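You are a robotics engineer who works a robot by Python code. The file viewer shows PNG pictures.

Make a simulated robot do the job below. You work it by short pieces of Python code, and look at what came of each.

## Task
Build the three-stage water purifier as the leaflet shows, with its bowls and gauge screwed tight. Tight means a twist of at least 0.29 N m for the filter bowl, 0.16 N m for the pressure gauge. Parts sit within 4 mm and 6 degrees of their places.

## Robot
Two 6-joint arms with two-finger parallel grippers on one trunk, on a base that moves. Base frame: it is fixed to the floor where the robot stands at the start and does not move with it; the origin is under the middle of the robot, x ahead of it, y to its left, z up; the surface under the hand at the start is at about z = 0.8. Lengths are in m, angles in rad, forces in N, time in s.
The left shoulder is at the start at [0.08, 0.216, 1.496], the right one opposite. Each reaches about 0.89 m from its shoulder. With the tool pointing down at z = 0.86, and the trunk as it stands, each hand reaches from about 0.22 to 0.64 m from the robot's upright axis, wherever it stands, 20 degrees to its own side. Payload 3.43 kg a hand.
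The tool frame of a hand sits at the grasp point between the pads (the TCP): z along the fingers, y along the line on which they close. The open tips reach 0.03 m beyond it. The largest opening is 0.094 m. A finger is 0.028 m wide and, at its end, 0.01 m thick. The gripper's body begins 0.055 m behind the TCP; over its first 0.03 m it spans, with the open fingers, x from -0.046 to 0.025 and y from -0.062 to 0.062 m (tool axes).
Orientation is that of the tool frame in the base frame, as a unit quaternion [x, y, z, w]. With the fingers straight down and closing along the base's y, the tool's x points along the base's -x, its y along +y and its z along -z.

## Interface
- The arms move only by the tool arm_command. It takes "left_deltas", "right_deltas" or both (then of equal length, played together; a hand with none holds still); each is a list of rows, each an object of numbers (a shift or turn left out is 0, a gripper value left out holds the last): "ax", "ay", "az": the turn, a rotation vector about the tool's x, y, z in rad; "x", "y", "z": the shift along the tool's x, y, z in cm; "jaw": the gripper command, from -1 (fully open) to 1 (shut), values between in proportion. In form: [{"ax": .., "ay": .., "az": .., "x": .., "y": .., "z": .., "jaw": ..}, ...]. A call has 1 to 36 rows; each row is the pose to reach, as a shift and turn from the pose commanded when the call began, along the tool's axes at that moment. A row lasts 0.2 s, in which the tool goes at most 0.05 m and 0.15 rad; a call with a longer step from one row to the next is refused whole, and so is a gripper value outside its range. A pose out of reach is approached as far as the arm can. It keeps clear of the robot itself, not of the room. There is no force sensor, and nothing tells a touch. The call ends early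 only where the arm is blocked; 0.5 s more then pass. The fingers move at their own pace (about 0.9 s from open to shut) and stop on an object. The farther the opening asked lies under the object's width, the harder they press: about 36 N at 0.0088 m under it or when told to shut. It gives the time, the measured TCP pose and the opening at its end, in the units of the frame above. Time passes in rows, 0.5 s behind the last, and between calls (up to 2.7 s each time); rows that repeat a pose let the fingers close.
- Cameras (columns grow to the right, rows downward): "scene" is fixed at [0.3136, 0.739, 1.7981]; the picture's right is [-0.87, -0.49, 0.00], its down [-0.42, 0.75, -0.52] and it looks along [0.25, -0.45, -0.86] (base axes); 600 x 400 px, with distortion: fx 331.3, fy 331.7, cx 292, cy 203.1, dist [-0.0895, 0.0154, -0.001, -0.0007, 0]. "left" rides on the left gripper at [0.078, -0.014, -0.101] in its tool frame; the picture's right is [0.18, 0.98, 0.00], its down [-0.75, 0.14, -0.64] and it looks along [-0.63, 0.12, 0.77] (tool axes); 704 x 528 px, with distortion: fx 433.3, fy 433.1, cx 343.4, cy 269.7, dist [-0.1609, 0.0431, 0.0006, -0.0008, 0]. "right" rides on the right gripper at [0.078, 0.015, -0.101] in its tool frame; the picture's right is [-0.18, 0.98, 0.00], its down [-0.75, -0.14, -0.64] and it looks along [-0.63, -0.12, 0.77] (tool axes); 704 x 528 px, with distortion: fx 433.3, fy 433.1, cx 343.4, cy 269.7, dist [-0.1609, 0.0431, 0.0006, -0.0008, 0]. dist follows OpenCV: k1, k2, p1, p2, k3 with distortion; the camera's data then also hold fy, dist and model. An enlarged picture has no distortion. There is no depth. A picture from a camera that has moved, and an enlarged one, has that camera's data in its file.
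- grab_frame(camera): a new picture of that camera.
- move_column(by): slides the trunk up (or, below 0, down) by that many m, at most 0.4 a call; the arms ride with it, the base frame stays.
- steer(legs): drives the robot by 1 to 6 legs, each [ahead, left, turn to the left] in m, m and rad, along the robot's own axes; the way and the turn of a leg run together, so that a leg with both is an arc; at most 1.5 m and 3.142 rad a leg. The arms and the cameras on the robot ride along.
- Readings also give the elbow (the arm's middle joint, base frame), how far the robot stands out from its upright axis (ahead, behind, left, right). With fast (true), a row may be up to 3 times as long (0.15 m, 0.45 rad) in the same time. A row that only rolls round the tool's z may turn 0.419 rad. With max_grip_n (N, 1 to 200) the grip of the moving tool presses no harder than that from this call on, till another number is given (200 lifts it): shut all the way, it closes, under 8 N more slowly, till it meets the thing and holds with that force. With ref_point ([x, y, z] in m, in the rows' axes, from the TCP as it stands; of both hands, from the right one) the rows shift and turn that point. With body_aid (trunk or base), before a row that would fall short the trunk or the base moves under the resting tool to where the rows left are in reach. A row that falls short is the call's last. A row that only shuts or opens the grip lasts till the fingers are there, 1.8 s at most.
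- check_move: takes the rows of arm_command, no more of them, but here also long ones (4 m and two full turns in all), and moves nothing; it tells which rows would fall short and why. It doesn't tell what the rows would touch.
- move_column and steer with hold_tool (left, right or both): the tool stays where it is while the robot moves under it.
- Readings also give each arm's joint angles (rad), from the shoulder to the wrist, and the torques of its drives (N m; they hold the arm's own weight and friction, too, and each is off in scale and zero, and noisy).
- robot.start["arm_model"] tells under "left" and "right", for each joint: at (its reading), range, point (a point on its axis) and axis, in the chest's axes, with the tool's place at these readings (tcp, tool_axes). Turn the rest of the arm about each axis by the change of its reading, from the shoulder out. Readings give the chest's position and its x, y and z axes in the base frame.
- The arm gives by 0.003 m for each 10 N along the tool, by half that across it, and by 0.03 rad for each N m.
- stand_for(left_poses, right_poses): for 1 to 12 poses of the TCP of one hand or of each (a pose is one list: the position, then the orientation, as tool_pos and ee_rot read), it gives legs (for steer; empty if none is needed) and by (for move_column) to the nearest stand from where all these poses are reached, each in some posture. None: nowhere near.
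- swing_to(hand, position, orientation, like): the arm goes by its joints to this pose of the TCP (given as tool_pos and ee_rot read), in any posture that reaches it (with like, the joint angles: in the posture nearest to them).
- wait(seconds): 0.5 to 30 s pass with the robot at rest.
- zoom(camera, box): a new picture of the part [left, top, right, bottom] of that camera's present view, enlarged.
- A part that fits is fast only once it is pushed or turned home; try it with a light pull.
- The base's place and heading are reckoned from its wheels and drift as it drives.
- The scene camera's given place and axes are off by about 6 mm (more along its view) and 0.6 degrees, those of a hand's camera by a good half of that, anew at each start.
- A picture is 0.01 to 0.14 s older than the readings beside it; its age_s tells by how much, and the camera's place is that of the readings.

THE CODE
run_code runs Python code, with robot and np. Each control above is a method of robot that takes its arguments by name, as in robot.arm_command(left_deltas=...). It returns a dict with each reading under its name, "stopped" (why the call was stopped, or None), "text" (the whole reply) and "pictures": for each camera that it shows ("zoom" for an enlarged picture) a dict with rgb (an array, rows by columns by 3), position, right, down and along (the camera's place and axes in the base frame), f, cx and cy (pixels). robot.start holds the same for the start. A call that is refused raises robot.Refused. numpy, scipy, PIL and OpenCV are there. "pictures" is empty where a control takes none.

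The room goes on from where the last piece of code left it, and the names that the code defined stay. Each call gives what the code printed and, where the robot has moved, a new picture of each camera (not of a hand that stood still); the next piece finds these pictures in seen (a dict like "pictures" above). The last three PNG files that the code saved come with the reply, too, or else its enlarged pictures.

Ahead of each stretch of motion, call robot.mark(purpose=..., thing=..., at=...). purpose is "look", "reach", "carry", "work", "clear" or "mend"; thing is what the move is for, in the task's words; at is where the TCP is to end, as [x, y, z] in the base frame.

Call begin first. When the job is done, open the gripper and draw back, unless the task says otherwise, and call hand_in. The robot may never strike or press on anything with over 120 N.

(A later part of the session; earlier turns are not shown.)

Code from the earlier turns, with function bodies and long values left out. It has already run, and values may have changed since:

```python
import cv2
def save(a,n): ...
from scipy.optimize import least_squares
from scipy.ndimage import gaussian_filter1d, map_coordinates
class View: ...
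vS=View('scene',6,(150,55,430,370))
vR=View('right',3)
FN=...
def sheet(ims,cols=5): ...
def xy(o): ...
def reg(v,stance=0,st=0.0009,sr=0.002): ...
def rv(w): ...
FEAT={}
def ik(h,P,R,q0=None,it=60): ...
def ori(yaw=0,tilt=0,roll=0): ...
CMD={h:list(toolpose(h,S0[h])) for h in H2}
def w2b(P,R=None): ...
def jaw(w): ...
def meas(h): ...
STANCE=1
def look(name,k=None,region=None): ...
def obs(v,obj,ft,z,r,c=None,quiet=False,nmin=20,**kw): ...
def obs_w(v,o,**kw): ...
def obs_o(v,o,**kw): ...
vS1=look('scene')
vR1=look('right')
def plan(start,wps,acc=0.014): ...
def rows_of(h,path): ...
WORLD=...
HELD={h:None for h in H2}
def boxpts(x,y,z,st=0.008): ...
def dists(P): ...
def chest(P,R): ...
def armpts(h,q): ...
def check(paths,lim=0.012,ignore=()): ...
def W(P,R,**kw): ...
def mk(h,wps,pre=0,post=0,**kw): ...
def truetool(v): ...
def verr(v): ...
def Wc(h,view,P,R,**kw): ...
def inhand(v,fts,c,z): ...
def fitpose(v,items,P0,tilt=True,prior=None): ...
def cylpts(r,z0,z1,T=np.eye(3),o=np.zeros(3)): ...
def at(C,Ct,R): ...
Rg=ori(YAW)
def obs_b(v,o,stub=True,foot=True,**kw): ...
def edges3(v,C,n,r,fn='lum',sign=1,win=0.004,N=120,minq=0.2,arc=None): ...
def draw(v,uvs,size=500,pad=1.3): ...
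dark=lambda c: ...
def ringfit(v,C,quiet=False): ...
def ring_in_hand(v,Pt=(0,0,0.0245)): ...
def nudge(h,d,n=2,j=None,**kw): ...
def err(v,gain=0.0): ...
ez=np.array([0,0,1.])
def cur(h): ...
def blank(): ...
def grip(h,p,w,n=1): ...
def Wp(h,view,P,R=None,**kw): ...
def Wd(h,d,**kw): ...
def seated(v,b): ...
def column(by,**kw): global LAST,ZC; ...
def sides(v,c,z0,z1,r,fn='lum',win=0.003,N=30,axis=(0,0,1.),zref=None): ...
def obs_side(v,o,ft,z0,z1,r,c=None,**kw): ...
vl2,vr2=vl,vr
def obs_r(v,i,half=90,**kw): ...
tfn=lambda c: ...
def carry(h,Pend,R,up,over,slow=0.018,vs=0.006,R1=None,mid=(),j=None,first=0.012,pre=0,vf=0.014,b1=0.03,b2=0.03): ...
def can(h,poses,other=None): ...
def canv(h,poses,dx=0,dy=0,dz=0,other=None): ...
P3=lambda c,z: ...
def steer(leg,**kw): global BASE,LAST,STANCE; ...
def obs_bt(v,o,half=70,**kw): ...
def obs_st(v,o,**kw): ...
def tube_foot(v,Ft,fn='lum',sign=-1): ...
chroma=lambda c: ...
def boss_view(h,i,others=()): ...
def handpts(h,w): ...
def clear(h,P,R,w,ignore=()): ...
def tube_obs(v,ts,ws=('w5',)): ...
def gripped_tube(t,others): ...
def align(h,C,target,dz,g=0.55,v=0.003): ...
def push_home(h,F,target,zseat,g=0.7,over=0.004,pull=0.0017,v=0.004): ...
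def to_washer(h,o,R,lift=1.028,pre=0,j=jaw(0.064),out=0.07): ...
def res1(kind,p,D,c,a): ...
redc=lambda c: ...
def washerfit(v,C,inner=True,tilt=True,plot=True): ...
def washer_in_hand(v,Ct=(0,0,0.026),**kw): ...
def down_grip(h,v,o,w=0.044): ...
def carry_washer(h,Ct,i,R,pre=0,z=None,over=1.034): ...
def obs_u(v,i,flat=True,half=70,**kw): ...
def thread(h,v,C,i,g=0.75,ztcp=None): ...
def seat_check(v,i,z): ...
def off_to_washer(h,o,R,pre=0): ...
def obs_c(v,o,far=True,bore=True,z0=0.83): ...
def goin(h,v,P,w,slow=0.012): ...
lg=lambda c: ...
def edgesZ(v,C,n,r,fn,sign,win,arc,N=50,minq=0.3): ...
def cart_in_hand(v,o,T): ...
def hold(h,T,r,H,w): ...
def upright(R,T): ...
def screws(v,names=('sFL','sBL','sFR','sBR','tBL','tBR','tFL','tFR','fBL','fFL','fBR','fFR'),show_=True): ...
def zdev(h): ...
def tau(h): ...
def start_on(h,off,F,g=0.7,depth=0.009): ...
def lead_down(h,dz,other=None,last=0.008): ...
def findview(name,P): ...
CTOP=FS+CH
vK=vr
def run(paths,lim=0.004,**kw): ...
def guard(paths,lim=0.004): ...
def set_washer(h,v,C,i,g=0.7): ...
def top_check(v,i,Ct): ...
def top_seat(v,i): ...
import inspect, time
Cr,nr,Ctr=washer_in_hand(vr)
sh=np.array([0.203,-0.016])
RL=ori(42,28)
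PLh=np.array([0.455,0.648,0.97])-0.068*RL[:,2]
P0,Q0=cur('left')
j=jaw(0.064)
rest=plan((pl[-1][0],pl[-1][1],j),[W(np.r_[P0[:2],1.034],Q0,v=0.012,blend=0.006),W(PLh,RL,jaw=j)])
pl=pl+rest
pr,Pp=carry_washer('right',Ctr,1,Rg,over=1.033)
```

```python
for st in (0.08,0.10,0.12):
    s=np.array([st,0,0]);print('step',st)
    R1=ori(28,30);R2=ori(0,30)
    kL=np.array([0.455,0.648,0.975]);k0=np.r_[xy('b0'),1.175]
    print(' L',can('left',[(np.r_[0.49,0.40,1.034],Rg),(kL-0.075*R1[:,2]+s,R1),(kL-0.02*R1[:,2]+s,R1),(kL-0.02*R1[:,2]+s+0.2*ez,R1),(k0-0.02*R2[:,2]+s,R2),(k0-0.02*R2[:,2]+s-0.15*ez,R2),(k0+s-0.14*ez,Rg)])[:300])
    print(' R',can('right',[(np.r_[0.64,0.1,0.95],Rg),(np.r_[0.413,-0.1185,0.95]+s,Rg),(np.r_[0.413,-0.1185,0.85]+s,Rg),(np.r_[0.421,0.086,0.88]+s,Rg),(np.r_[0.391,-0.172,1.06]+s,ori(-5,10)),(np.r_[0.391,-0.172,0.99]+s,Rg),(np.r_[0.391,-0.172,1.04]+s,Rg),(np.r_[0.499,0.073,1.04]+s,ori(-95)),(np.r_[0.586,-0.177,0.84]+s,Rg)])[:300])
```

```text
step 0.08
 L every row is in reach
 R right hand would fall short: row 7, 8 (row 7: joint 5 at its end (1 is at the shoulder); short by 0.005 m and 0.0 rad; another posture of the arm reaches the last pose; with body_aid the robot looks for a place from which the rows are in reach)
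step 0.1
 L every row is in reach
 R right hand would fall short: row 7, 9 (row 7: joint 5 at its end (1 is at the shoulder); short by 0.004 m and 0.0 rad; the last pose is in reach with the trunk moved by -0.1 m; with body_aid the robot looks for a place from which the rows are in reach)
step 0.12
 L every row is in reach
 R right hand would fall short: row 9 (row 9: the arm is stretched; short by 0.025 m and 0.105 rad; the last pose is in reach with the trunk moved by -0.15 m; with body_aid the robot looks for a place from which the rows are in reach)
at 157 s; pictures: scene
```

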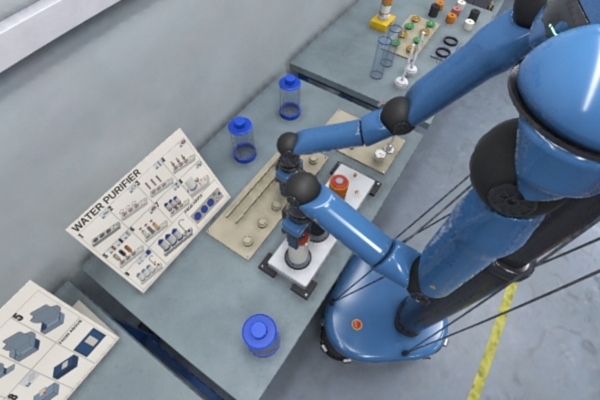

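```python
STEP=0.11
RL=ori(28,30);PLh=np.array([0.455+STEP,0.648,0.975])-0.08*RL[:,2]
pl=[(CMD['left'][0]+k*ez,CMD['left'][1],j) for k in (0.001,0.002,0.0025,0.003)]
pl+=plan((pl[-1][0],pl[-1][1],j),[W(np.r_[P0[:2],1.033],Q0,v=0.012,blend=0.006),W(PLh,RL,jaw=j)])
pr,Pp=carry_washer('right',Ctr,1,Rg,over=1.033)
robot.mark(purpose='carry',thing='last washer to the black cartridge (left hand lets its washer go and moves on to its bowl)',at=w2b(Pp).tolist())
run({'left':pl,'right':pr})
vr=look('right');err(vr)
C,n,Ctr=washer_in_hand(vr,Ctr)
print('off',(C[:2]-xy('b1'))*1e3,(C[:2]-xy('u1'))*1e3)
vs=View('scene',6,(260,150,380,290));reg(vs,STANCE)
save(vs.im,'a.png');save(vr.im,'b.png')
```

```text
left 16 rows; joint margin (0.022, 5, 5) near: {'finger-cart0': (np.float64(2.3), 0)}
  right 16 rows; joint margin (0.06, 5, 11) near: {'finger-tube1': (np.float64(11.5), 15), 'finger-cart1': (np.float64(8.8), 15), 'held-cart1': (np.float64(12.0), 15)}
t 160.6 stopped None chest [0.1201 0.1999 1.5064]
  left cam-pose [0.529  0.6315 1.0425] -cmd mm [-1.6 -0.7 -1.8] mrad [-3.3  3.9 -3.2] | read-cam [ 0.7 -0.3  0.4] [0.4 0.  2.5] w 0.0642
     q [ 0.593 -0.14   0.     2.077  0.059 -1.421 -0.11 ] tau [ 0.47  7.58 -0.02  6.6  -0.07  0.57 -0.09]
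  right cam-pose [0.477  0.2877 1.0218] -cmd mm [-0.1  0.4  1.4] mrad [ 2.5  1.  -0.1] | read-cam [-0.4  1.1 -0.7] [ 1.6  0.8 -1.2] w 0.049
     q [-0.817  0.169  0.     1.742  0.003 -1.909  0.916] tau [-0.13 14.57 -0.48  7.75  0.08  0.1  -0.17]
  true-cmd mm [-0.1  0.4  1.4] mrad [ 2.5  1.  -0.1]
  res [(0.07, 0.13), (-0.15, 0.15)]
right washer [0.4761 0.2843 0.9961] axis [0.0017 0.0465 0.9989] in tool [-0.001  -0.0004  0.0257]
off [-0.1093  0.3959] [0.3051 0.382 ]
at 161 s; pictures: scene, right, left, a.png, b.png
```

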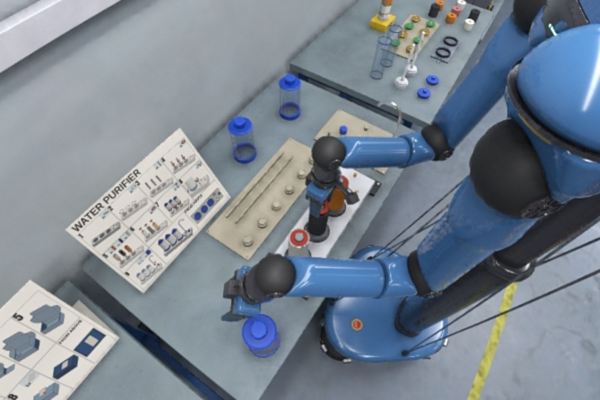

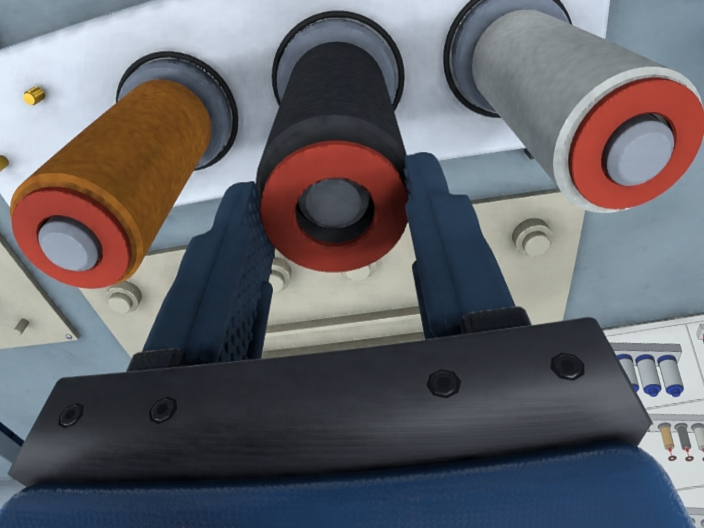

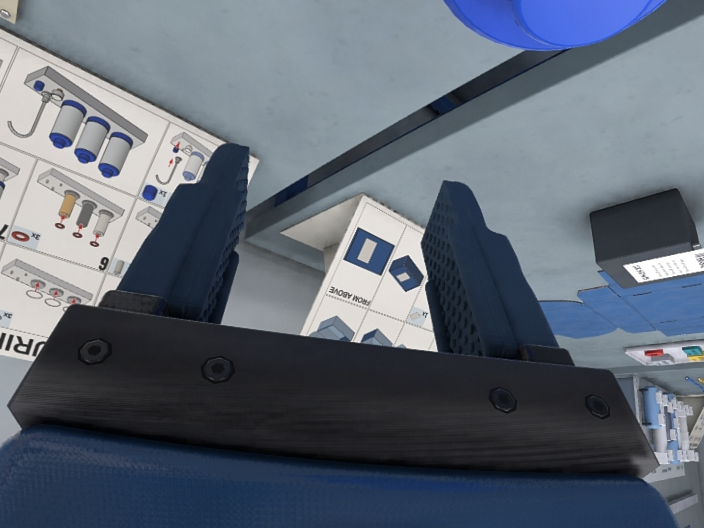

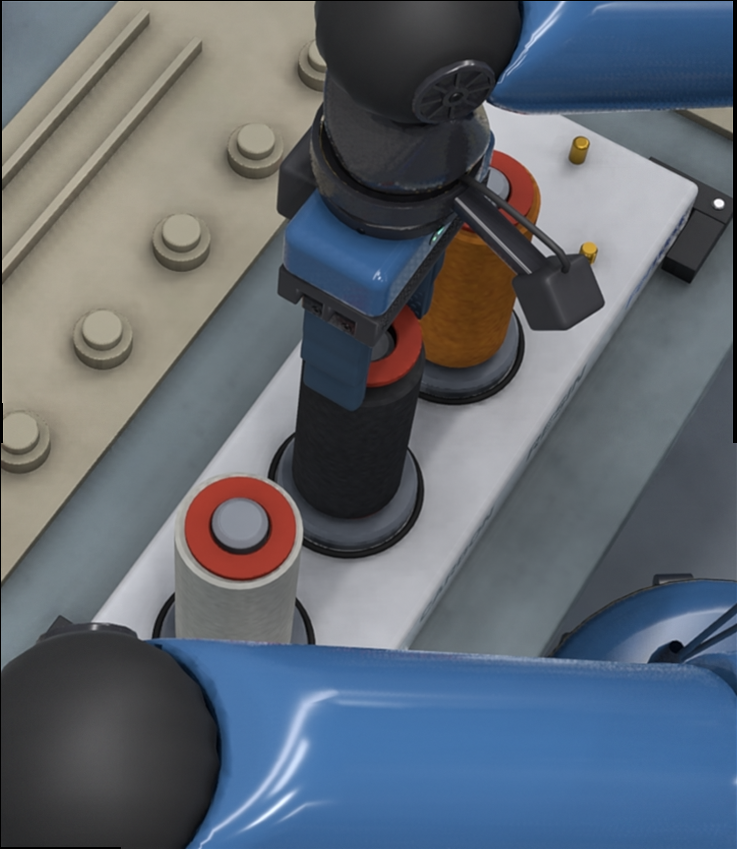

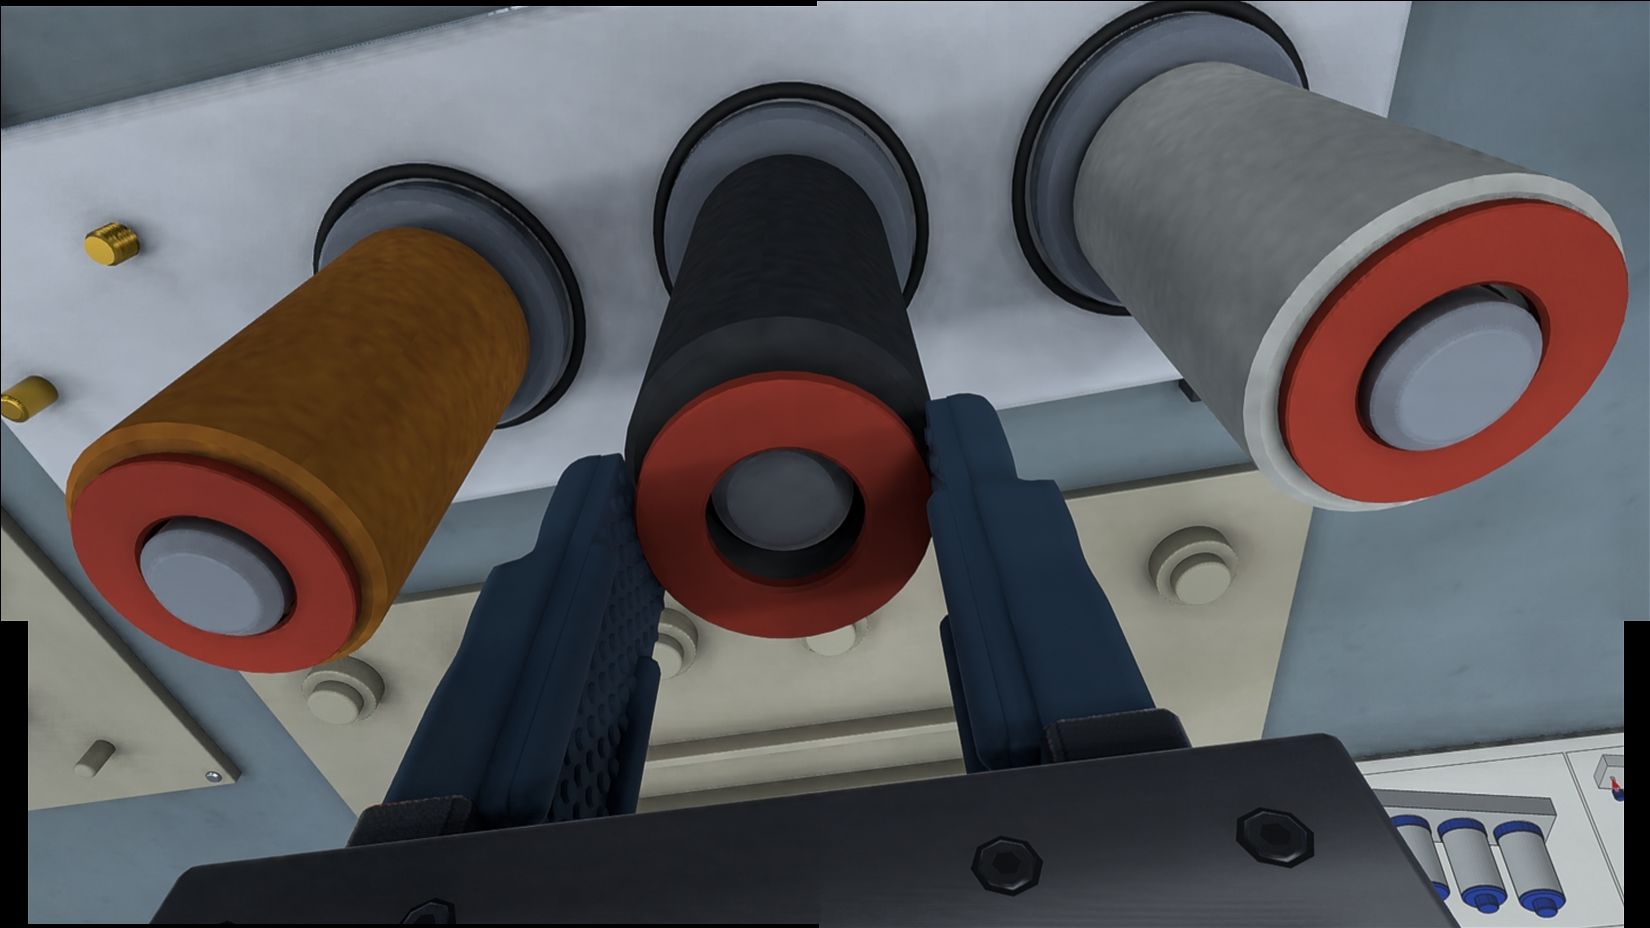

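```python
vB1c=vr
top_seat(vr,0)
robot.mark(purpose='carry',thing='last washer onto the black cartridge',at=w2b(np.r_[xy('b1'),CTOP+0.0303]).tolist())
run({'right':set_washer('right',vr,C,1)})
vr=look('right');err(vr)
print(top_check(vr,1,Ctr))
# earlier pictures of the bowls
out=[]
for nm in ['vS','vS1','vR','vR1','vl2','vK','vT','vT1','vT2','vSp']:
    v=globals().get(nm)
    if v is None: continue
    s=[]
    for o,c in (('L',(0.455,0.648)),('M',(0.869,0.110)),('R',(0.8295,-0.1756))):
        uv=v.proj(np.array([[*c,0.8],[*c,0.98]]));H_,W_=v.im.shape[:2]
        ok=[(0<u<W_ and 0<w<H_) for u,w in uv]
        if any(ok): s.append((o,uv.round().tolist(),ok))
    print(nm,v.name,v.im.shape,np.round(v.p,3),s)
blank()
```

```text
res [(0.0, 0.03)]
upper washer 0 off [-1.4  0.7] z 0.9838 axis [-0.0002 -0.001   1.    ]
  right 4 rows; joint margin (0.103, 5, 0) near: {'finger-tube1': (np.float64(11.7), 0), 'finger-cart1': (np.float64(-1.1), 3), 'held-cart1': (np.float64(2.0), 3)}
t 161.6 stopped None chest [0.12   0.2    1.5064]
  right cam-pose [0.4779 0.2876 1.0138] -cmd mm [0.8 0.7 3.4] mrad [ 3.1  2.5 -1. ] | read-cam [-0.8 -1.7 -1.5] [-1.  -0.5 -0.4] w 0.049
     q [-0.815  0.164  0.     1.723  0.003 -1.887  0.915] tau [-0.19 12.72 -0.48  6.51 -0.06  0.16 -0.05]
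  true-cmd mm [0.8 0.7 3.4] mrad [ 3.1  2.5 -1. ]
  res [(-0.0, 0.06)]
right washer [0.4767 0.2843 0.9881] axis [-0.0127  0.0441  0.9989] in tool [-0.0009 -0.0005  0.0257]
  off [0.5345 0.3504] above seat mm 4.954017718814698
True
vS scene (1960, 1777, 3) [0.321 0.737 1.794] [('L', [[730.0, 1756.0], [698.0, 1684.0]], [np.True_, np.True_]), ('M', [[617.0, 627.0], [579.0, 422.0]], [np.True_, np.True_]), ('R', [[888.0, 370.0], [888.0, 153.0]], [np.True_, np.True_])]
vS1 scene (1960, 1777, 3) [0.321 0.737 1.794] [('L', [[730.0, 1756.0], [698.0, 1684.0]], [np.True_, np.True_]), ('M', [[617.0, 627.0], [579.0, 422.0]], [np.True_, np.True_]), ('R', [[888.0, 370.0], [888.0, 153.0]], [np.True_, np.True_])]
vR right (1854, 2474, 3) [ 0.537 -0.157  1.201] [('M', [[2066.0, 828.0], [2407.0, 1213.0]], [np.True_, np.True_]), ('R', [[1294.0, 856.0], [1329.0, 1243.0]], [np.True_, np.True_])]
vR1 right (928, 1650, 3) [ 0.656 -0.025  1.117] [('M', [[1207.0, 488.0], [1456.0, 846.0]], [np.True_, np.True_]), ('R', [[524.0, 508.0], [358.0, 868.0]], [np.True_, np.True_])]
vl2 left (928, 1650, 3) [0.3   0.408 1.121] [('L', [[1338.0, 469.0], [1669.0, 817.0]], [np.True_, np.False_])]
vK right (928, 1650, 3) [0.371 0.235 1.137] [('M', [[129.0, 313.0], [78.0, 631.0]], [np.True_, np.True_])]
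vT right (928, 1650, 3) [ 0.443 -0.107  1.083] [('M', [[1266.0, 860.0], [1455.0, 1248.0]], [np.True_, np.False_]), ('R', [[742.0, 847.0], [718.0, 1240.0]], [np.True_, np.False_])]
vT1 right (928, 1650, 3) [ 0.447 -0.146  1.087] [('M', [[1641.0, 717.0], [2068.0, 1130.0]], [np.True_, np.False_]), ('R', [[1024.0, 813.0], [1121.0, 1208.0]], [np.True_, np.False_])]
vT2 right (928, 1650, 3) [ 0.502 -0.157  1.084] []
vSp right (928, 1650, 3) [0.391 0.197 1.043] []
at 162 s; pictures: scene, right, a.png
```

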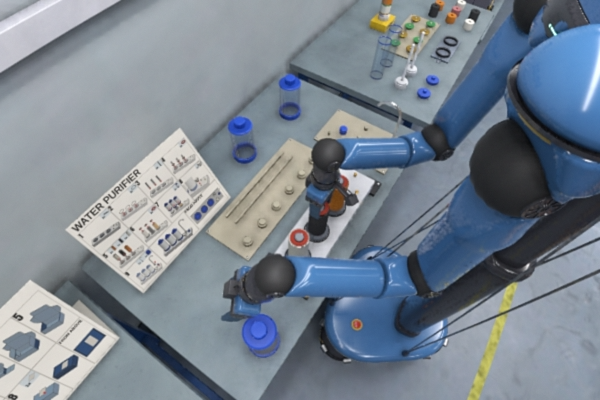

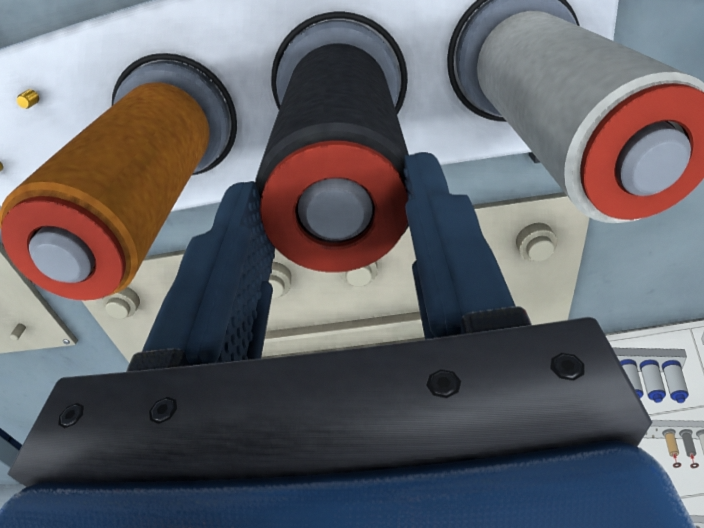

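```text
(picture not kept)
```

```python
def cut(v,pts,m=40,h=None):
    uv=v.proj(np.array(pts));a=np.maximum(uv.min(0)-m,0).astype(int);b=(uv.max(0)+m).astype(int)
    im=np.ascontiguousarray(v.im[a[1]:b[1],a[0]:b[0]]);return im,a
def cylbox(c,r,z0,z1): return [[c[0]+r*np.cos(t),c[1]+r*np.sin(t),z] for t in np.linspace(0,6.28,16) for z in (z0,z1)]
BW={'L':(0.455,0.648),'M':(0.869,0.110),'R':(0.8295,-0.1756)}
im,a=cut(vR,cylbox(BW['R'],0.047,0.8,0.98));print(a);save(cv2.resize(im,None,fx=1.6,fy=1.6),'a.png')
im,a=cut(vK,cylbox(BW['M'],0.047,0.8,0.98));print(a);im2,a2=cut(vl2,cylbox(BW['L'],0.047,0.8,0.98));print(a2)
save(cv2.resize(im,None,fx=2,fy=2),'b.png')
print(FEAT)
save(sheet([cut(vS,cylbox(BW[o],0.047,0.8,0.98),20)[0] for o in 'LMR'],3),'c.png')
```

```text
[1117  709]
[  0 210]
[1180  319]
{'wout': ('cyl', ('w.z0', 'w.z1', 'w.r')), 'oout': ('tor', ('o.z', 'o.R', 'o.r')), 'oin': ('tor', ('o.z', 'o.R', 'o.r')), 'scr': ('pt', ('scr.z',)), 'fix': ('pt', ('fix.z',)), 'bosstop': ('circ', ('boss.z', 'boss.rt')), 'bossbot': ('circ', ('h.z', 'boss.r')), 'stubtop': ('circ', ('stub.z', 'stub.r')), 'cbot': ('circ', ('tab.z', 'c.r')), 'ctop': ('circ', ('c.zc', 'c.r')), 'stubbot': ('circ', ('boss.z', 'stub.r')), 'tbot': ('circ', ('brd.z', 't.r')), 'ttop': ('circ', ('t.z', 't.r')), 'tside': ('cyl', ('brd.z', 't.z', 't.r')), 'rout': ('tor', ('r.z', 'o.R', 'o.r')), 'tflat': ('circ', ('t.zt', 't.rt')), 'uflat': ('circ', ('u.zt', 't.rt')), 'ush': ('circ', ('u.z', 't.r')), 'cside': ('cyl', ('tab.z', 'c.zc', 'c.r')), 'ctopf': ('circ', ('c.zt', 'c.rt')), 'cbore': ('circ', ('c.zb', 'c.ri'))}
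at 162 s; pictures: a.png, b.png, c.png
```

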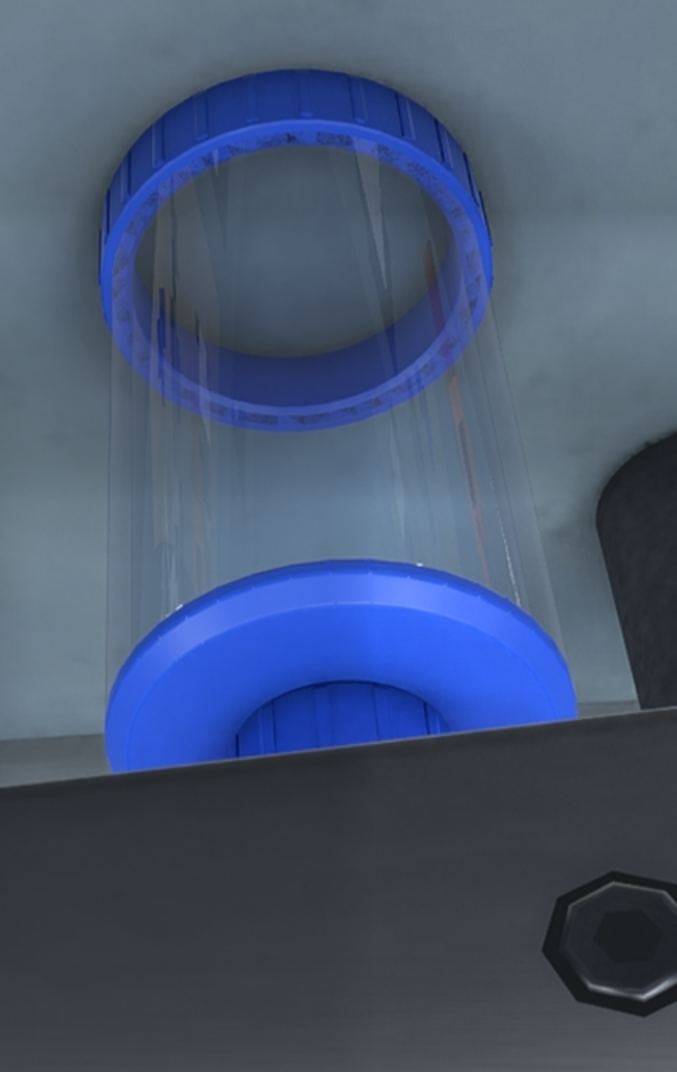

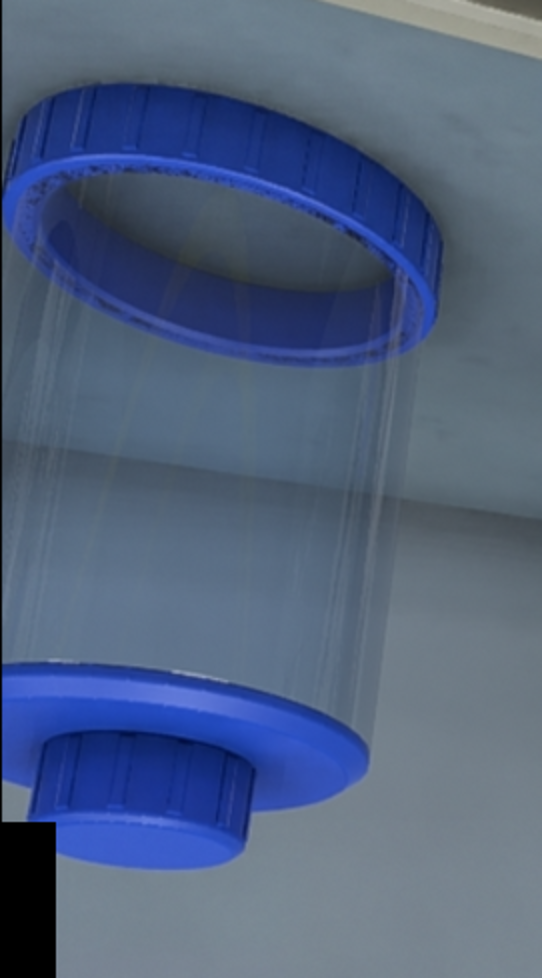

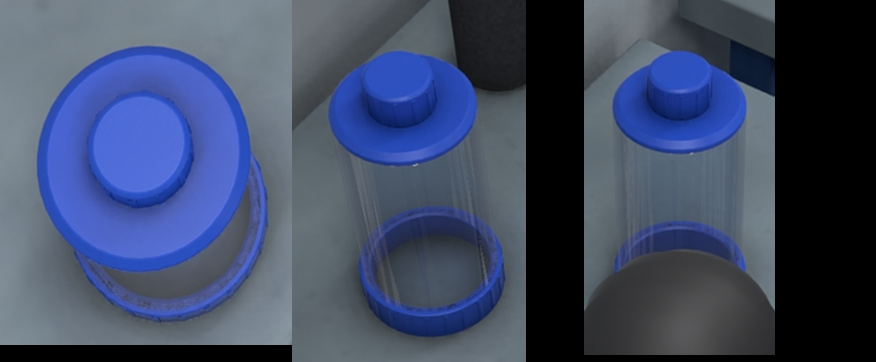

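```python
BP=dict(Rc=0.0455,hc=0.021,ri=0.039,Rl=0.0425,zl0=0.152,Rf=0.038,zl1=0.157,Rk=0.021,Rkt=0.019,zk=0.179)
def axisR(n):
    w=np.cross(ez,n);s=np.linalg.norm(w);return rv(w/s*np.arcsin(s)) if s>1e-9 else np.eye(3)
def ringpts(O,Rp,r,z,th): return O+np.c_[r*np.cos(th),r*np.sin(th),np.full(len(th),z)]@Rp.T
def overlay(v,O,n,rings,m=30,k=2,pts=None,colr=(255,255,0)):
    Rp=axisR(n);th=np.linspace(0,2*np.pi,90);U=[v.proj(ringpts(O,Rp,r,z,th)) for r,z in rings];A=np.vstack(U)
    a=np.maximum(A.min(0)-m,0).astype(int);b=(A.max(0)+m).astype(int);im=cv2.resize(np.ascontiguousarray(v.im[a[1]:b[1],a[0]:b[0]]).astype(np.uint8),None,fx=k,fy=k,interpolation=cv2.INTER_CUBIC)
    for u in U:
        for p in u: cv2.circle(im,tuple(np.round(((p-a+0.5)*k-0.5)*16).astype(int)),14,colr,-1,cv2.LINE_AA,4)
    for p in (pts if pts is not None else []): cv2.circle(im,tuple(np.round(((p-a+0.5)*k-0.5)*16).astype(int)),14,(255,0,0),-1,cv2.LINE_AA,4)
    return im
def brings(B): return [(B['Rc'],0),(B['Rc'],B['hc']),(B['ri'],0),(B['ri'],B['hc']),(B['Rl'],B['zl0']),(B['Rf'],B['zl1']),(B['Rk'],B['zl1']),(B['Rkt'],B['zk'])]
TAB=0.7987
save(sheet([overlay(vK,np.r_[BW['M'],TAB],ez,brings(BP)),overlay(vR,np.r_[BW['R'],TAB],ez,brings(BP),k=1.5)],2),'a.png')
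save(sheet([overlay(vS,np.r_[BW[o],TAB],ez,brings(BP),k=2.2,m=12) for o in 'LMR'],3),'b.png')
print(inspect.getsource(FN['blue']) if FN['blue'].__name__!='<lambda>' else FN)
```

```text
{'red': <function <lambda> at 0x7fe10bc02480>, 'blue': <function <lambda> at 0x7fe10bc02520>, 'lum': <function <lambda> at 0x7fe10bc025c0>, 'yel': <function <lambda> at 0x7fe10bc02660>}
at 162 s; pictures: a.png, b.png
```

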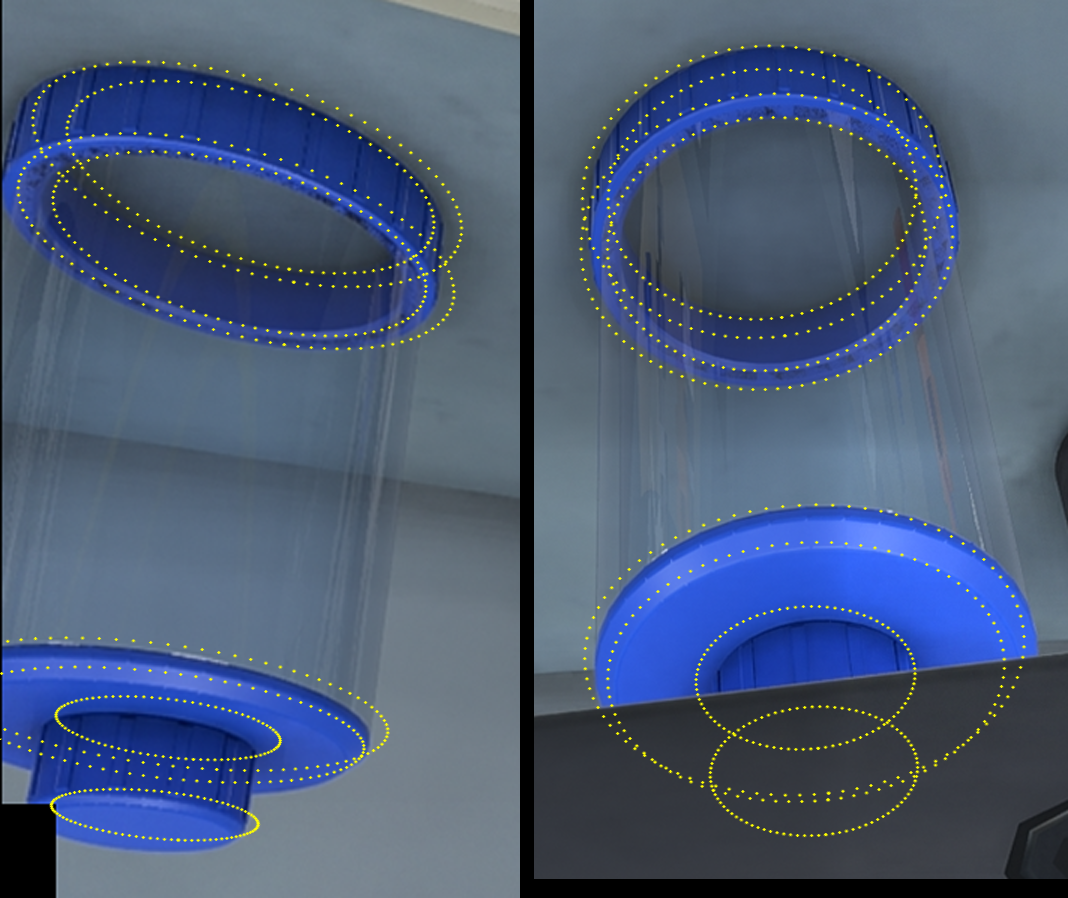

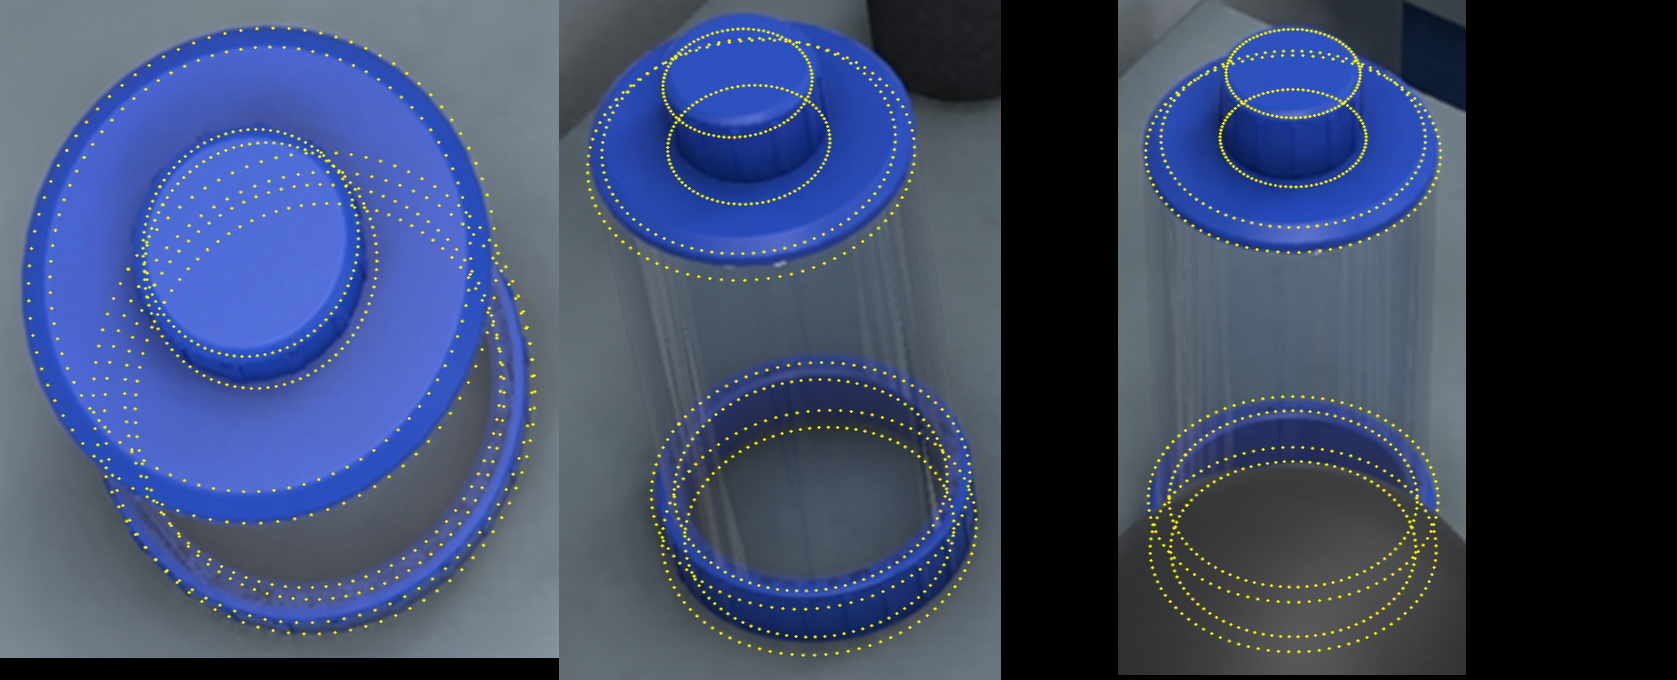

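```python
FN['bg']=lambda c:c[...,2]-c[...,1]
def royal(c): return (c[...,2]-c[...,1])/(c[...,2]+10.)
def hidden(p,Q,solids):
    """p camera, Q points, both in the part's frame; solids (r_in,r_out,z0,z1)"""
    d=p-Q;d/=np.linalg.norm(d,axis=1)[:,None];t=np.arange(0.003,0.26,0.001);X=Q[:,None]+d[:,None]*t[None,:,None];r=np.hypot(X[...,0],X[...,1]);z=X[...,2];h=np.zeros(len(Q),bool)
    for a,b,z0,z1 in solids: h|=((r>a+0.0005*(a>0))&(r<b-0.0003)&(z>z0+0.0003)&(z<z1-0.0003)).any(1)
    return h
def fpts(f,B,th,t):
    if f['k']=='ring': r,z=f['g'](B);return np.c_[r*np.cos(th),r*np.sin(th),np.full(len(th),z)]
    r,z0,z1=f['g'](B);return np.c_[r*np.cos(th),r*np.sin(th),z0+(z1-z0)*t]
def search(v,O,Rp,B,F,solids,win):
    p=Rp.T@(v.p-O);a0=np.arctan2(p[1],p[0]);out=[];H_,W_=v.im.shape[:2]
    for f in F:
        if f['k']=='ring':
            N=f.get('n',30);th=a0+np.radians(f['arc'][0]+np.linspace(-f['arc'][1],f['arc'][1],N));t=None;Q=fpts(f,B,th,t);T=np.c_[-np.sin(th),np.cos(th),0*th]
        else:
            N=f.get('n',8);al=np.arccos(min(1,f['g'](B)[0]/np.hypot(*p[:2])));th=np.r_[[a0+al]*N,[a0-al]*N];t=np.r_[np.linspace(.15,.85,N),np.linspace(.15,.85,N)];Q=fpts(f,B,th,t);T=np.tile(ez,(2*N,1))
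        X=O+Q@Rp.T;uv=v.proj(X);tg=v.proj(X+1e-4*T@Rp.T)-uv;nr=np.c_[-tg[:,1],tg[:,0]];nr/=np.linalg.norm(nr,axis=1)[:,None]
        od=v.proj(X+1e-4*np.c_[np.cos(th),np.sin(th),0*th]@Rp.T)-uv;nr*=np.sign((od*nr).sum(1))[:,None]
        px=np.linalg.norm(X.mean(0)-v.p)/v.f;w=max(win/px,2.0);ds=np.arange(-w-6,w+6.01,1/3);col=v.samp(uv[:,None]+nr[:,None]*ds[None,:,None])
        g=-gaussian_filter1d(FN[f['fn']](col) if isinstance(f['fn'],str) else f['fn'](col),3.5,axis=1,order=1);g=g*f['s'] if f['s'] else abs(g);g0=g.copy();g[:,abs(ds)>w]=0
        i=g.argmax(1).clip(12,len(ds)-13);a=np.arange(len(i));gm=g[a,i];den=g0[a,i-1]-2*gm+g0[a,i+1];off=(0.5*(g0[a,i-1]-g0[a,i+1])/np.where(den<-1e-9,den,-1)).clip(-1,1)
        ok=(gm>f.get('min',1.0))&(abs(ds[i])<w-0.4)&(col.sum(-1)>0).all(1)&~hidden(p,Q,solids(B))&((X-v.p)@v.R[:,2]>0.02)
        if 'chk' in f: ok&=f['chk'](col[a,i-10],col[a,i+10])
        if ok.sum()>=4: out.append(dict(f=f,th=th[ok],t=None if t is None else t[ok],nr=nr[ok],uv=(uv+nr*(ds[i]+off/3)[:,None])[ok],px=px))
    return out
def eres(v,O,Rp,B,E):
    return np.concatenate([((v.proj(O+fpts(e['f'],B,e['th'],e['t'])@Rp.T)-e['uv'])*e['nr']).sum(1)*e['px']/(0.00012+0.35*e['px'])*e['f'].get('w',1) for e in E]) if E else np.zeros(0)
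bin_=lambda i,o:(royal(i)>0.36)&(royal(o)<0.33)
bout=lambda i,o:(royal(o)>0.36)&(royal(i)<0.33)
both=lambda i,o:(royal(i)>0.42)&(royal(o)>0.42)
BF=[dict(n_='cb',k='ring',g=lambda B:(B['Rc'],B['cb']),arc=(0,78),fn='bg',s=1,chk=bin_,n=40),
    dict(n_='ct',k='ring',g=lambda B:(B['Rc'],B['hc']-B['cc']),arc=(180,78),fn='bg',s=1,chk=bin_,min=0.6),
    dict(n_='ib',k='ring',g=lambda B:(B['ri'],B['ib']),arc=(180,55),fn='bg',s=-1,chk=bout,min=0.6,n=20),
    dict(n_='it',k='ring',g=lambda B:(B['ri'],B['hc']),arc=(0,55),fn='bg',s=-1,chk=bout,min=0.6,n=20),
    dict(n_='ln',k='ring',g=lambda B:(B['Rl'],B['zl0']),arc=(0,85),fn='bg',s=1,chk=bin_,n=40),
    dict(n_='lf',k='ring',g=lambda B:(B['Rl'],B['zl2']),arc=(180,85),fn='bg',s=1,chk=bin_,n=40),
    dict(n_='kb',k='ring',g=lambda B:(B['Rk'],B['zl1']),arc=(0,70),fn='lum',s=-1,chk=both,n=24,min=0.6),
    dict(n_='kt',k='ring',g=lambda B:(B['Rk'],B['zks']),arc=(0,70),fn='lum',s=1,chk=both,n=24,min=0.6),
    dict(n_='kf',k='ring',g=lambda B:(B['Rkt'],B['zk']),arc=(180,60),fn='bg',s=1,chk=bin_,n=20)]
bsol=lambda B:[(B['ri'],B['Rc'],0,B['hc']-0.001),(0,B['Rl'],B['zl0'],B['zl2']),(0,B['Rf'],B['zl0'],B['zl1']),(0,B['Rk'],B['zl1'],B['zks'])]
BP=dict(Rc=0.0445,hc=0.021,ri=0.038,Rl=0.042,zl0=0.152,zl2=0.154,Rf=0.0378,zl1=0.157,Rk=0.020,Rkt=0.0185,zks=0.177,zk=0.179,cb=0.0005,cc=0.001,ib=0.0)
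BW={'L':np.array([0.455,0.648]),'M':np.array([0.8725,0.1045]),'R':np.array([0.8305,-0.1762])}
SETS=[(vS,'L'),(vS,'M'),(vS,'R'),(vS1,'L'),(vS1,'M'),(vS1,'R'),(vR,'M'),(vR,'R'),(vR1,'M'),(vR1,'R'),(vl2,'L'),(vK,'M')]
keys=['Rc','hc','ri','Rl','zl0','zl2','zl1','Rk','zks','zk','cc','ib'];offs=np.zeros((len(SETS),3))
for win in (0.004,0.0025,0.0015,0.001):
    Es=[search(v,np.r_[BW[o],TAB]+offs[k],np.eye(3),BP,BF,bsol,win) for k,(v,o) in enumerate(SETS)]
    def unpack(x):
        B=dict(BP);B.update(zip(keys,x));n=len(keys);return B,dict(zip('LMR',x[n:n+6].reshape(3,2))),x[n+6:].reshape(-1,3)
    def f(x):
        B,c,of=unpack(x);return np.concatenate([eres(v,np.r_[c[o],TAB]+of[k],np.eye(3),B,Es[k]) for k,(v,o) in enumerate(SETS)]+[of.ravel()/0.0004,[(B['cc']-0.001)/0.0003,B['ib']/0.0003]])
    s=least_squares(f,np.r_[[BP[k] for k in keys],BW['L'],BW['M'],BW['R'],offs.ravel()],loss='soft_l1',x_scale=0.001,max_nfev=25);BP,BW,offs=unpack(s.x)
print({k:round(float(x)*1e3,1) for k,x in BP.items()},BW);print(np.round(offs*1e3,1),np.sqrt(np.mean(s.fun**2)))
ov=lambda k,kk:overlay(SETS[k][0],np.r_[BW[SETS[k][1]],TAB]+offs[k],ez,brings(BP),k=kk,m=12,pts=np.vstack([e['uv'] for e in Es[k]]))
save(sheet([ov(11,2),ov(7,1.5)],2),'a.png');save(sheet([ov(k,2.2) for k in (3,4,5)],3),'b.png')
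```

```text
{'Rc': 44.8, 'hc': 20.6, 'ri': 37.9, 'Rl': 42.3, 'zl0': 153.2, 'zl2': 156.0, 'Rf': 37.8, 'zl1': 159.8, 'Rk': 20.0, 'Rkt': 18.5, 'zks': 180.3, 'zk': 181.6, 'cb': 0.5, 'cc': -0.9, 'ib': 1.2} {'L': array([0.4552, 0.6486]), 'M': array([0.8702, 0.1066]), 'R': array([ 0.8292, -0.1739])}
[[ 0.2  0.1  0.2]
 [ 0.2 -0.  -0. ]
 [ 0.3 -0.4 -0.2]
 [ 0.2  0.1  0.3]
 [ 0.2 -0.1 -0.1]
 [-0.  -0.1  0. ]
 [-0.   0.2  0.3]
 [-0.1  0.3  0.1]
 [-0.1  0.3  0.3]
 [-0.1  0.2  0. ]
 [-0.7 -0.2  0.6]
 [-0.4 -0.5  0.5]] 0.6291335185232781
at 162 s; pictures: a.png, b.png
```

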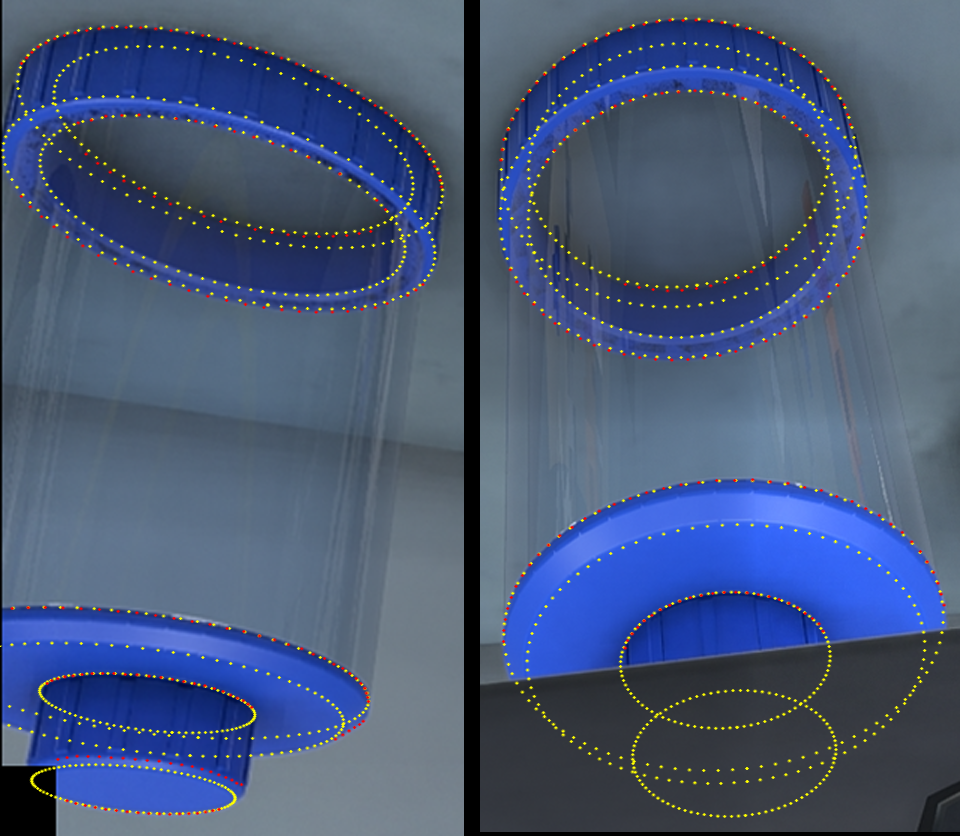

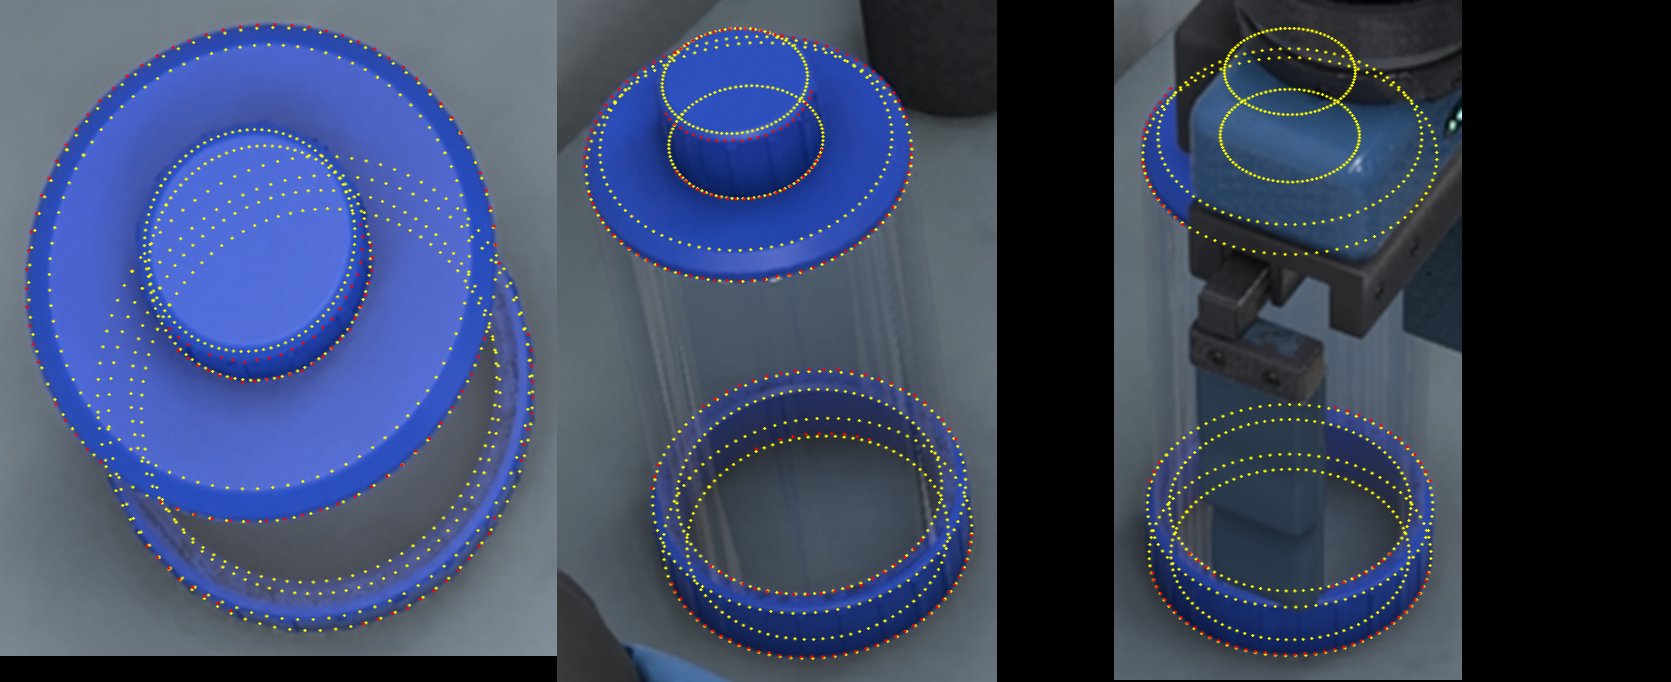

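```python
def bowl_grasp(O,yaw,t,gap=0.002,xc=0.009):
    R=ori(yaw,t);tr=np.radians(t);fw=np.array([np.cos(np.radians(yaw)),np.sin(np.radians(yaw)),0])
    return np.asarray(O)+ez*(BP['zl1']+gap+0.03*np.cos(tr)+0.014*np.sin(tr))-fw*(0.03*np.sin(tr)-xc*np.cos(tr)),R
def qof(h,P,R,q0=None):
    q,e,mg=ik(h,*chest(*w2b(P,R)),q0=q0);return q,(mg.min() if e<1e-3 else -9),int(mg.argmin())
for nm,O,yaws in (('b2 high',np.r_[xy('b2'),0.999],(20,36,50,60,75,90,105)),('b1 high',np.r_[xy('b1'),0.999],(20,36,48,60,75)),('R',np.r_[BW['R'],TAB],(-30,-14,0,15)),('M',np.r_[BW['M'],TAB],(0,10,20))):
    print(nm)
    for t in (25,30,35,40,45):
        print('  ',t,[(y,)+(lambda a:(round(float(a[1]),2),a[2],round(float(a[0][0]),2)))(qof('right',*bowl_grasp(O,y,t))) for y in yaws])
for i in (2,1):
    print(i,[(z,round(float(qof('right',np.r_[xy('b%d'%i),z],Rg)[1]),3)) for z in (1.03,1.035,1.04,1.045,1.05)])
print('left b0 after step',[(z,round(float(qof('left',np.r_[xy('b0')+[STEP,0],z],Rg)[1]),3)) for z in (1.03,1.035,1.04,1.045,1.05)],[(t,round(float(qof('left',*bowl_grasp(np.r_[xy('b0')+[STEP,0],0.999],0,t))[1]),3)) for t in (25,30,35)])
```

```text
b2 high
   25 [(20, -0.1, 5, -0.71), (36, -0.08, 5, -0.61), (50, -0.1, 5, -0.52), (60, -0.12, 5, -0.46), (75, -0.18, 5, -0.39), (90, -0.25, 5, -0.35), (105, -0.33, 5, -0.33)]
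   30 [(20, -0.02, 3, -0.74), (36, -0.03, 3, -0.61), (50, -0.02, 3, -0.49), (60, -0.02, 5, -0.42), (75, -0.1, 5, -0.33), (90, -0.19, 5, -0.29), (105, -0.29, 5, -0.27)]
   35 [(20, -0.04, 3, -0.78), (36, -0.06, 3, -0.61), (50, -0.05, 3, -0.46), (60, -0.02, 3, -0.37), (75, -0.02, 5, -0.27), (90, -0.13, 5, -0.23), (105, -2.26, 6, -0.21)]
   40 [(20, -0.06, 3, -0.81), (36, -0.08, 3, -0.61), (50, -0.06, 3, -0.43), (60, -0.03, 3, -0.32), (75, 0.05, 3, -0.21), (90, -0.07, 5, -0.17), (105, -2.25, 6, -0.16)]
   45 [(20, -0.07, 3, -0.85), (36, -0.09, 3, -0.61), (50, -0.07, 3, -0.39), (60, -0.03, 3, -0.27), (75, 0.06, 3, -0.15), (90, -0.01, 5, -0.11), (105, -2.23, 6, -0.11)]
b1 high
   25 [(20, -0.07, 5, -0.94), (36, -0.04, 5, -0.87), (48, -0.03, 5, -0.81), (60, -0.04, 5, -0.76), (75, -0.07, 5, -0.69)]
   30 [(20, 0.02, 5, -0.98), (36, 0.06, 5, -0.89), (48, 0.07, 5, -0.81), (60, 0.06, 5, -0.74), (75, 0.02, 5, -0.66)]
   35 [(20, 0.11, 5, -1.01), (36, 0.17, 5, -0.91), (48, 0.16, 3, -0.81), (60, 0.17, 5, -0.72), (75, 0.11, 5, -0.62)]
   40 [(20, 0.2, 3, -1.05), (36, 0.14, 3, -0.92), (48, 0.13, 3, -0.81), (60, 0.15, 3, -0.7), (75, 0.2, 3, -0.58)]
   45 [(20, 0.19, 3, -1.09), (36, 0.12, 3, -0.94), (48, 0.11, 3, -0.81), (60, 0.13, 3, -0.68), (75, 0.19, 3, -0.55)]
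R
   25 [(-30, 0.5, 3, 0.21), (-14, 0.54, 3, 0.25), (0, 0.51, 3, 0.29), (15, 0.43, 3, 0.33)]
   30 [(-30, 0.6, 3, 0.2), (-14, 0.63, 3, 0.25), (0, 0.61, 3, 0.3), (15, 0.51, 3, 0.35)]
   35 [(-30, 0.67, 3, 0.19), (-14, 0.7, 3, 0.25), (0, 0.68, 3, 0.31), (15, 0.58, 3, 0.37)]
   40 [(-30, 0.72, 3, 0.18), (-14, 0.76, 3, 0.25), (0, 0.73, 3, 0.32), (15, 0.62, 3, 0.39)]
   45 [(-30, 0.75, 3, 0.16), (-14, 0.79, 3, 0.25), (0, 0.76, 3, 0.33), (15, 0.64, 3, 0.4)]
M
   25 [(0, 0.16, 3, -0.2), (10, 0.19, 3, -0.17), (20, 0.16, 3, -0.15)]
   30 [(0, 0.34, 3, -0.21), (10, 0.36, 3, -0.17), (20, 0.34, 3, -0.14)]
   35 [(0, 0.45, 3, -0.21), (10, 0.47, 3, -0.17), (20, 0.45, 3, -0.14)]
   40 [(0, 0.52, 3, -0.22), (10, 0.54, 3, -0.18), (20, 0.53, 3, -0.13)]
   45 [(0, 0.57, 3, -0.23), (10, 0.59, 3, -0.18), (20, 0.57, 3, -0.12)]
2 [(1.03, 0.025), (1.035, 0.009), (1.04, -0.007), (1.045, -0.023), (1.05, -0.039)]
1 [(1.03, 0.068), (1.035, 0.053), (1.04, 0.038), (1.045, 0.023), (1.05, 0.008)]
left b0 after step [(1.03, 0.061), (1.035, 0.046), (1.04, 0.031), (1.045, 0.016), (1.05, 0.001)] [(25, -0.038), (30, 0.065), (35, 0.138)]
at 162 s; pictures: none, as the robot has not moved
```

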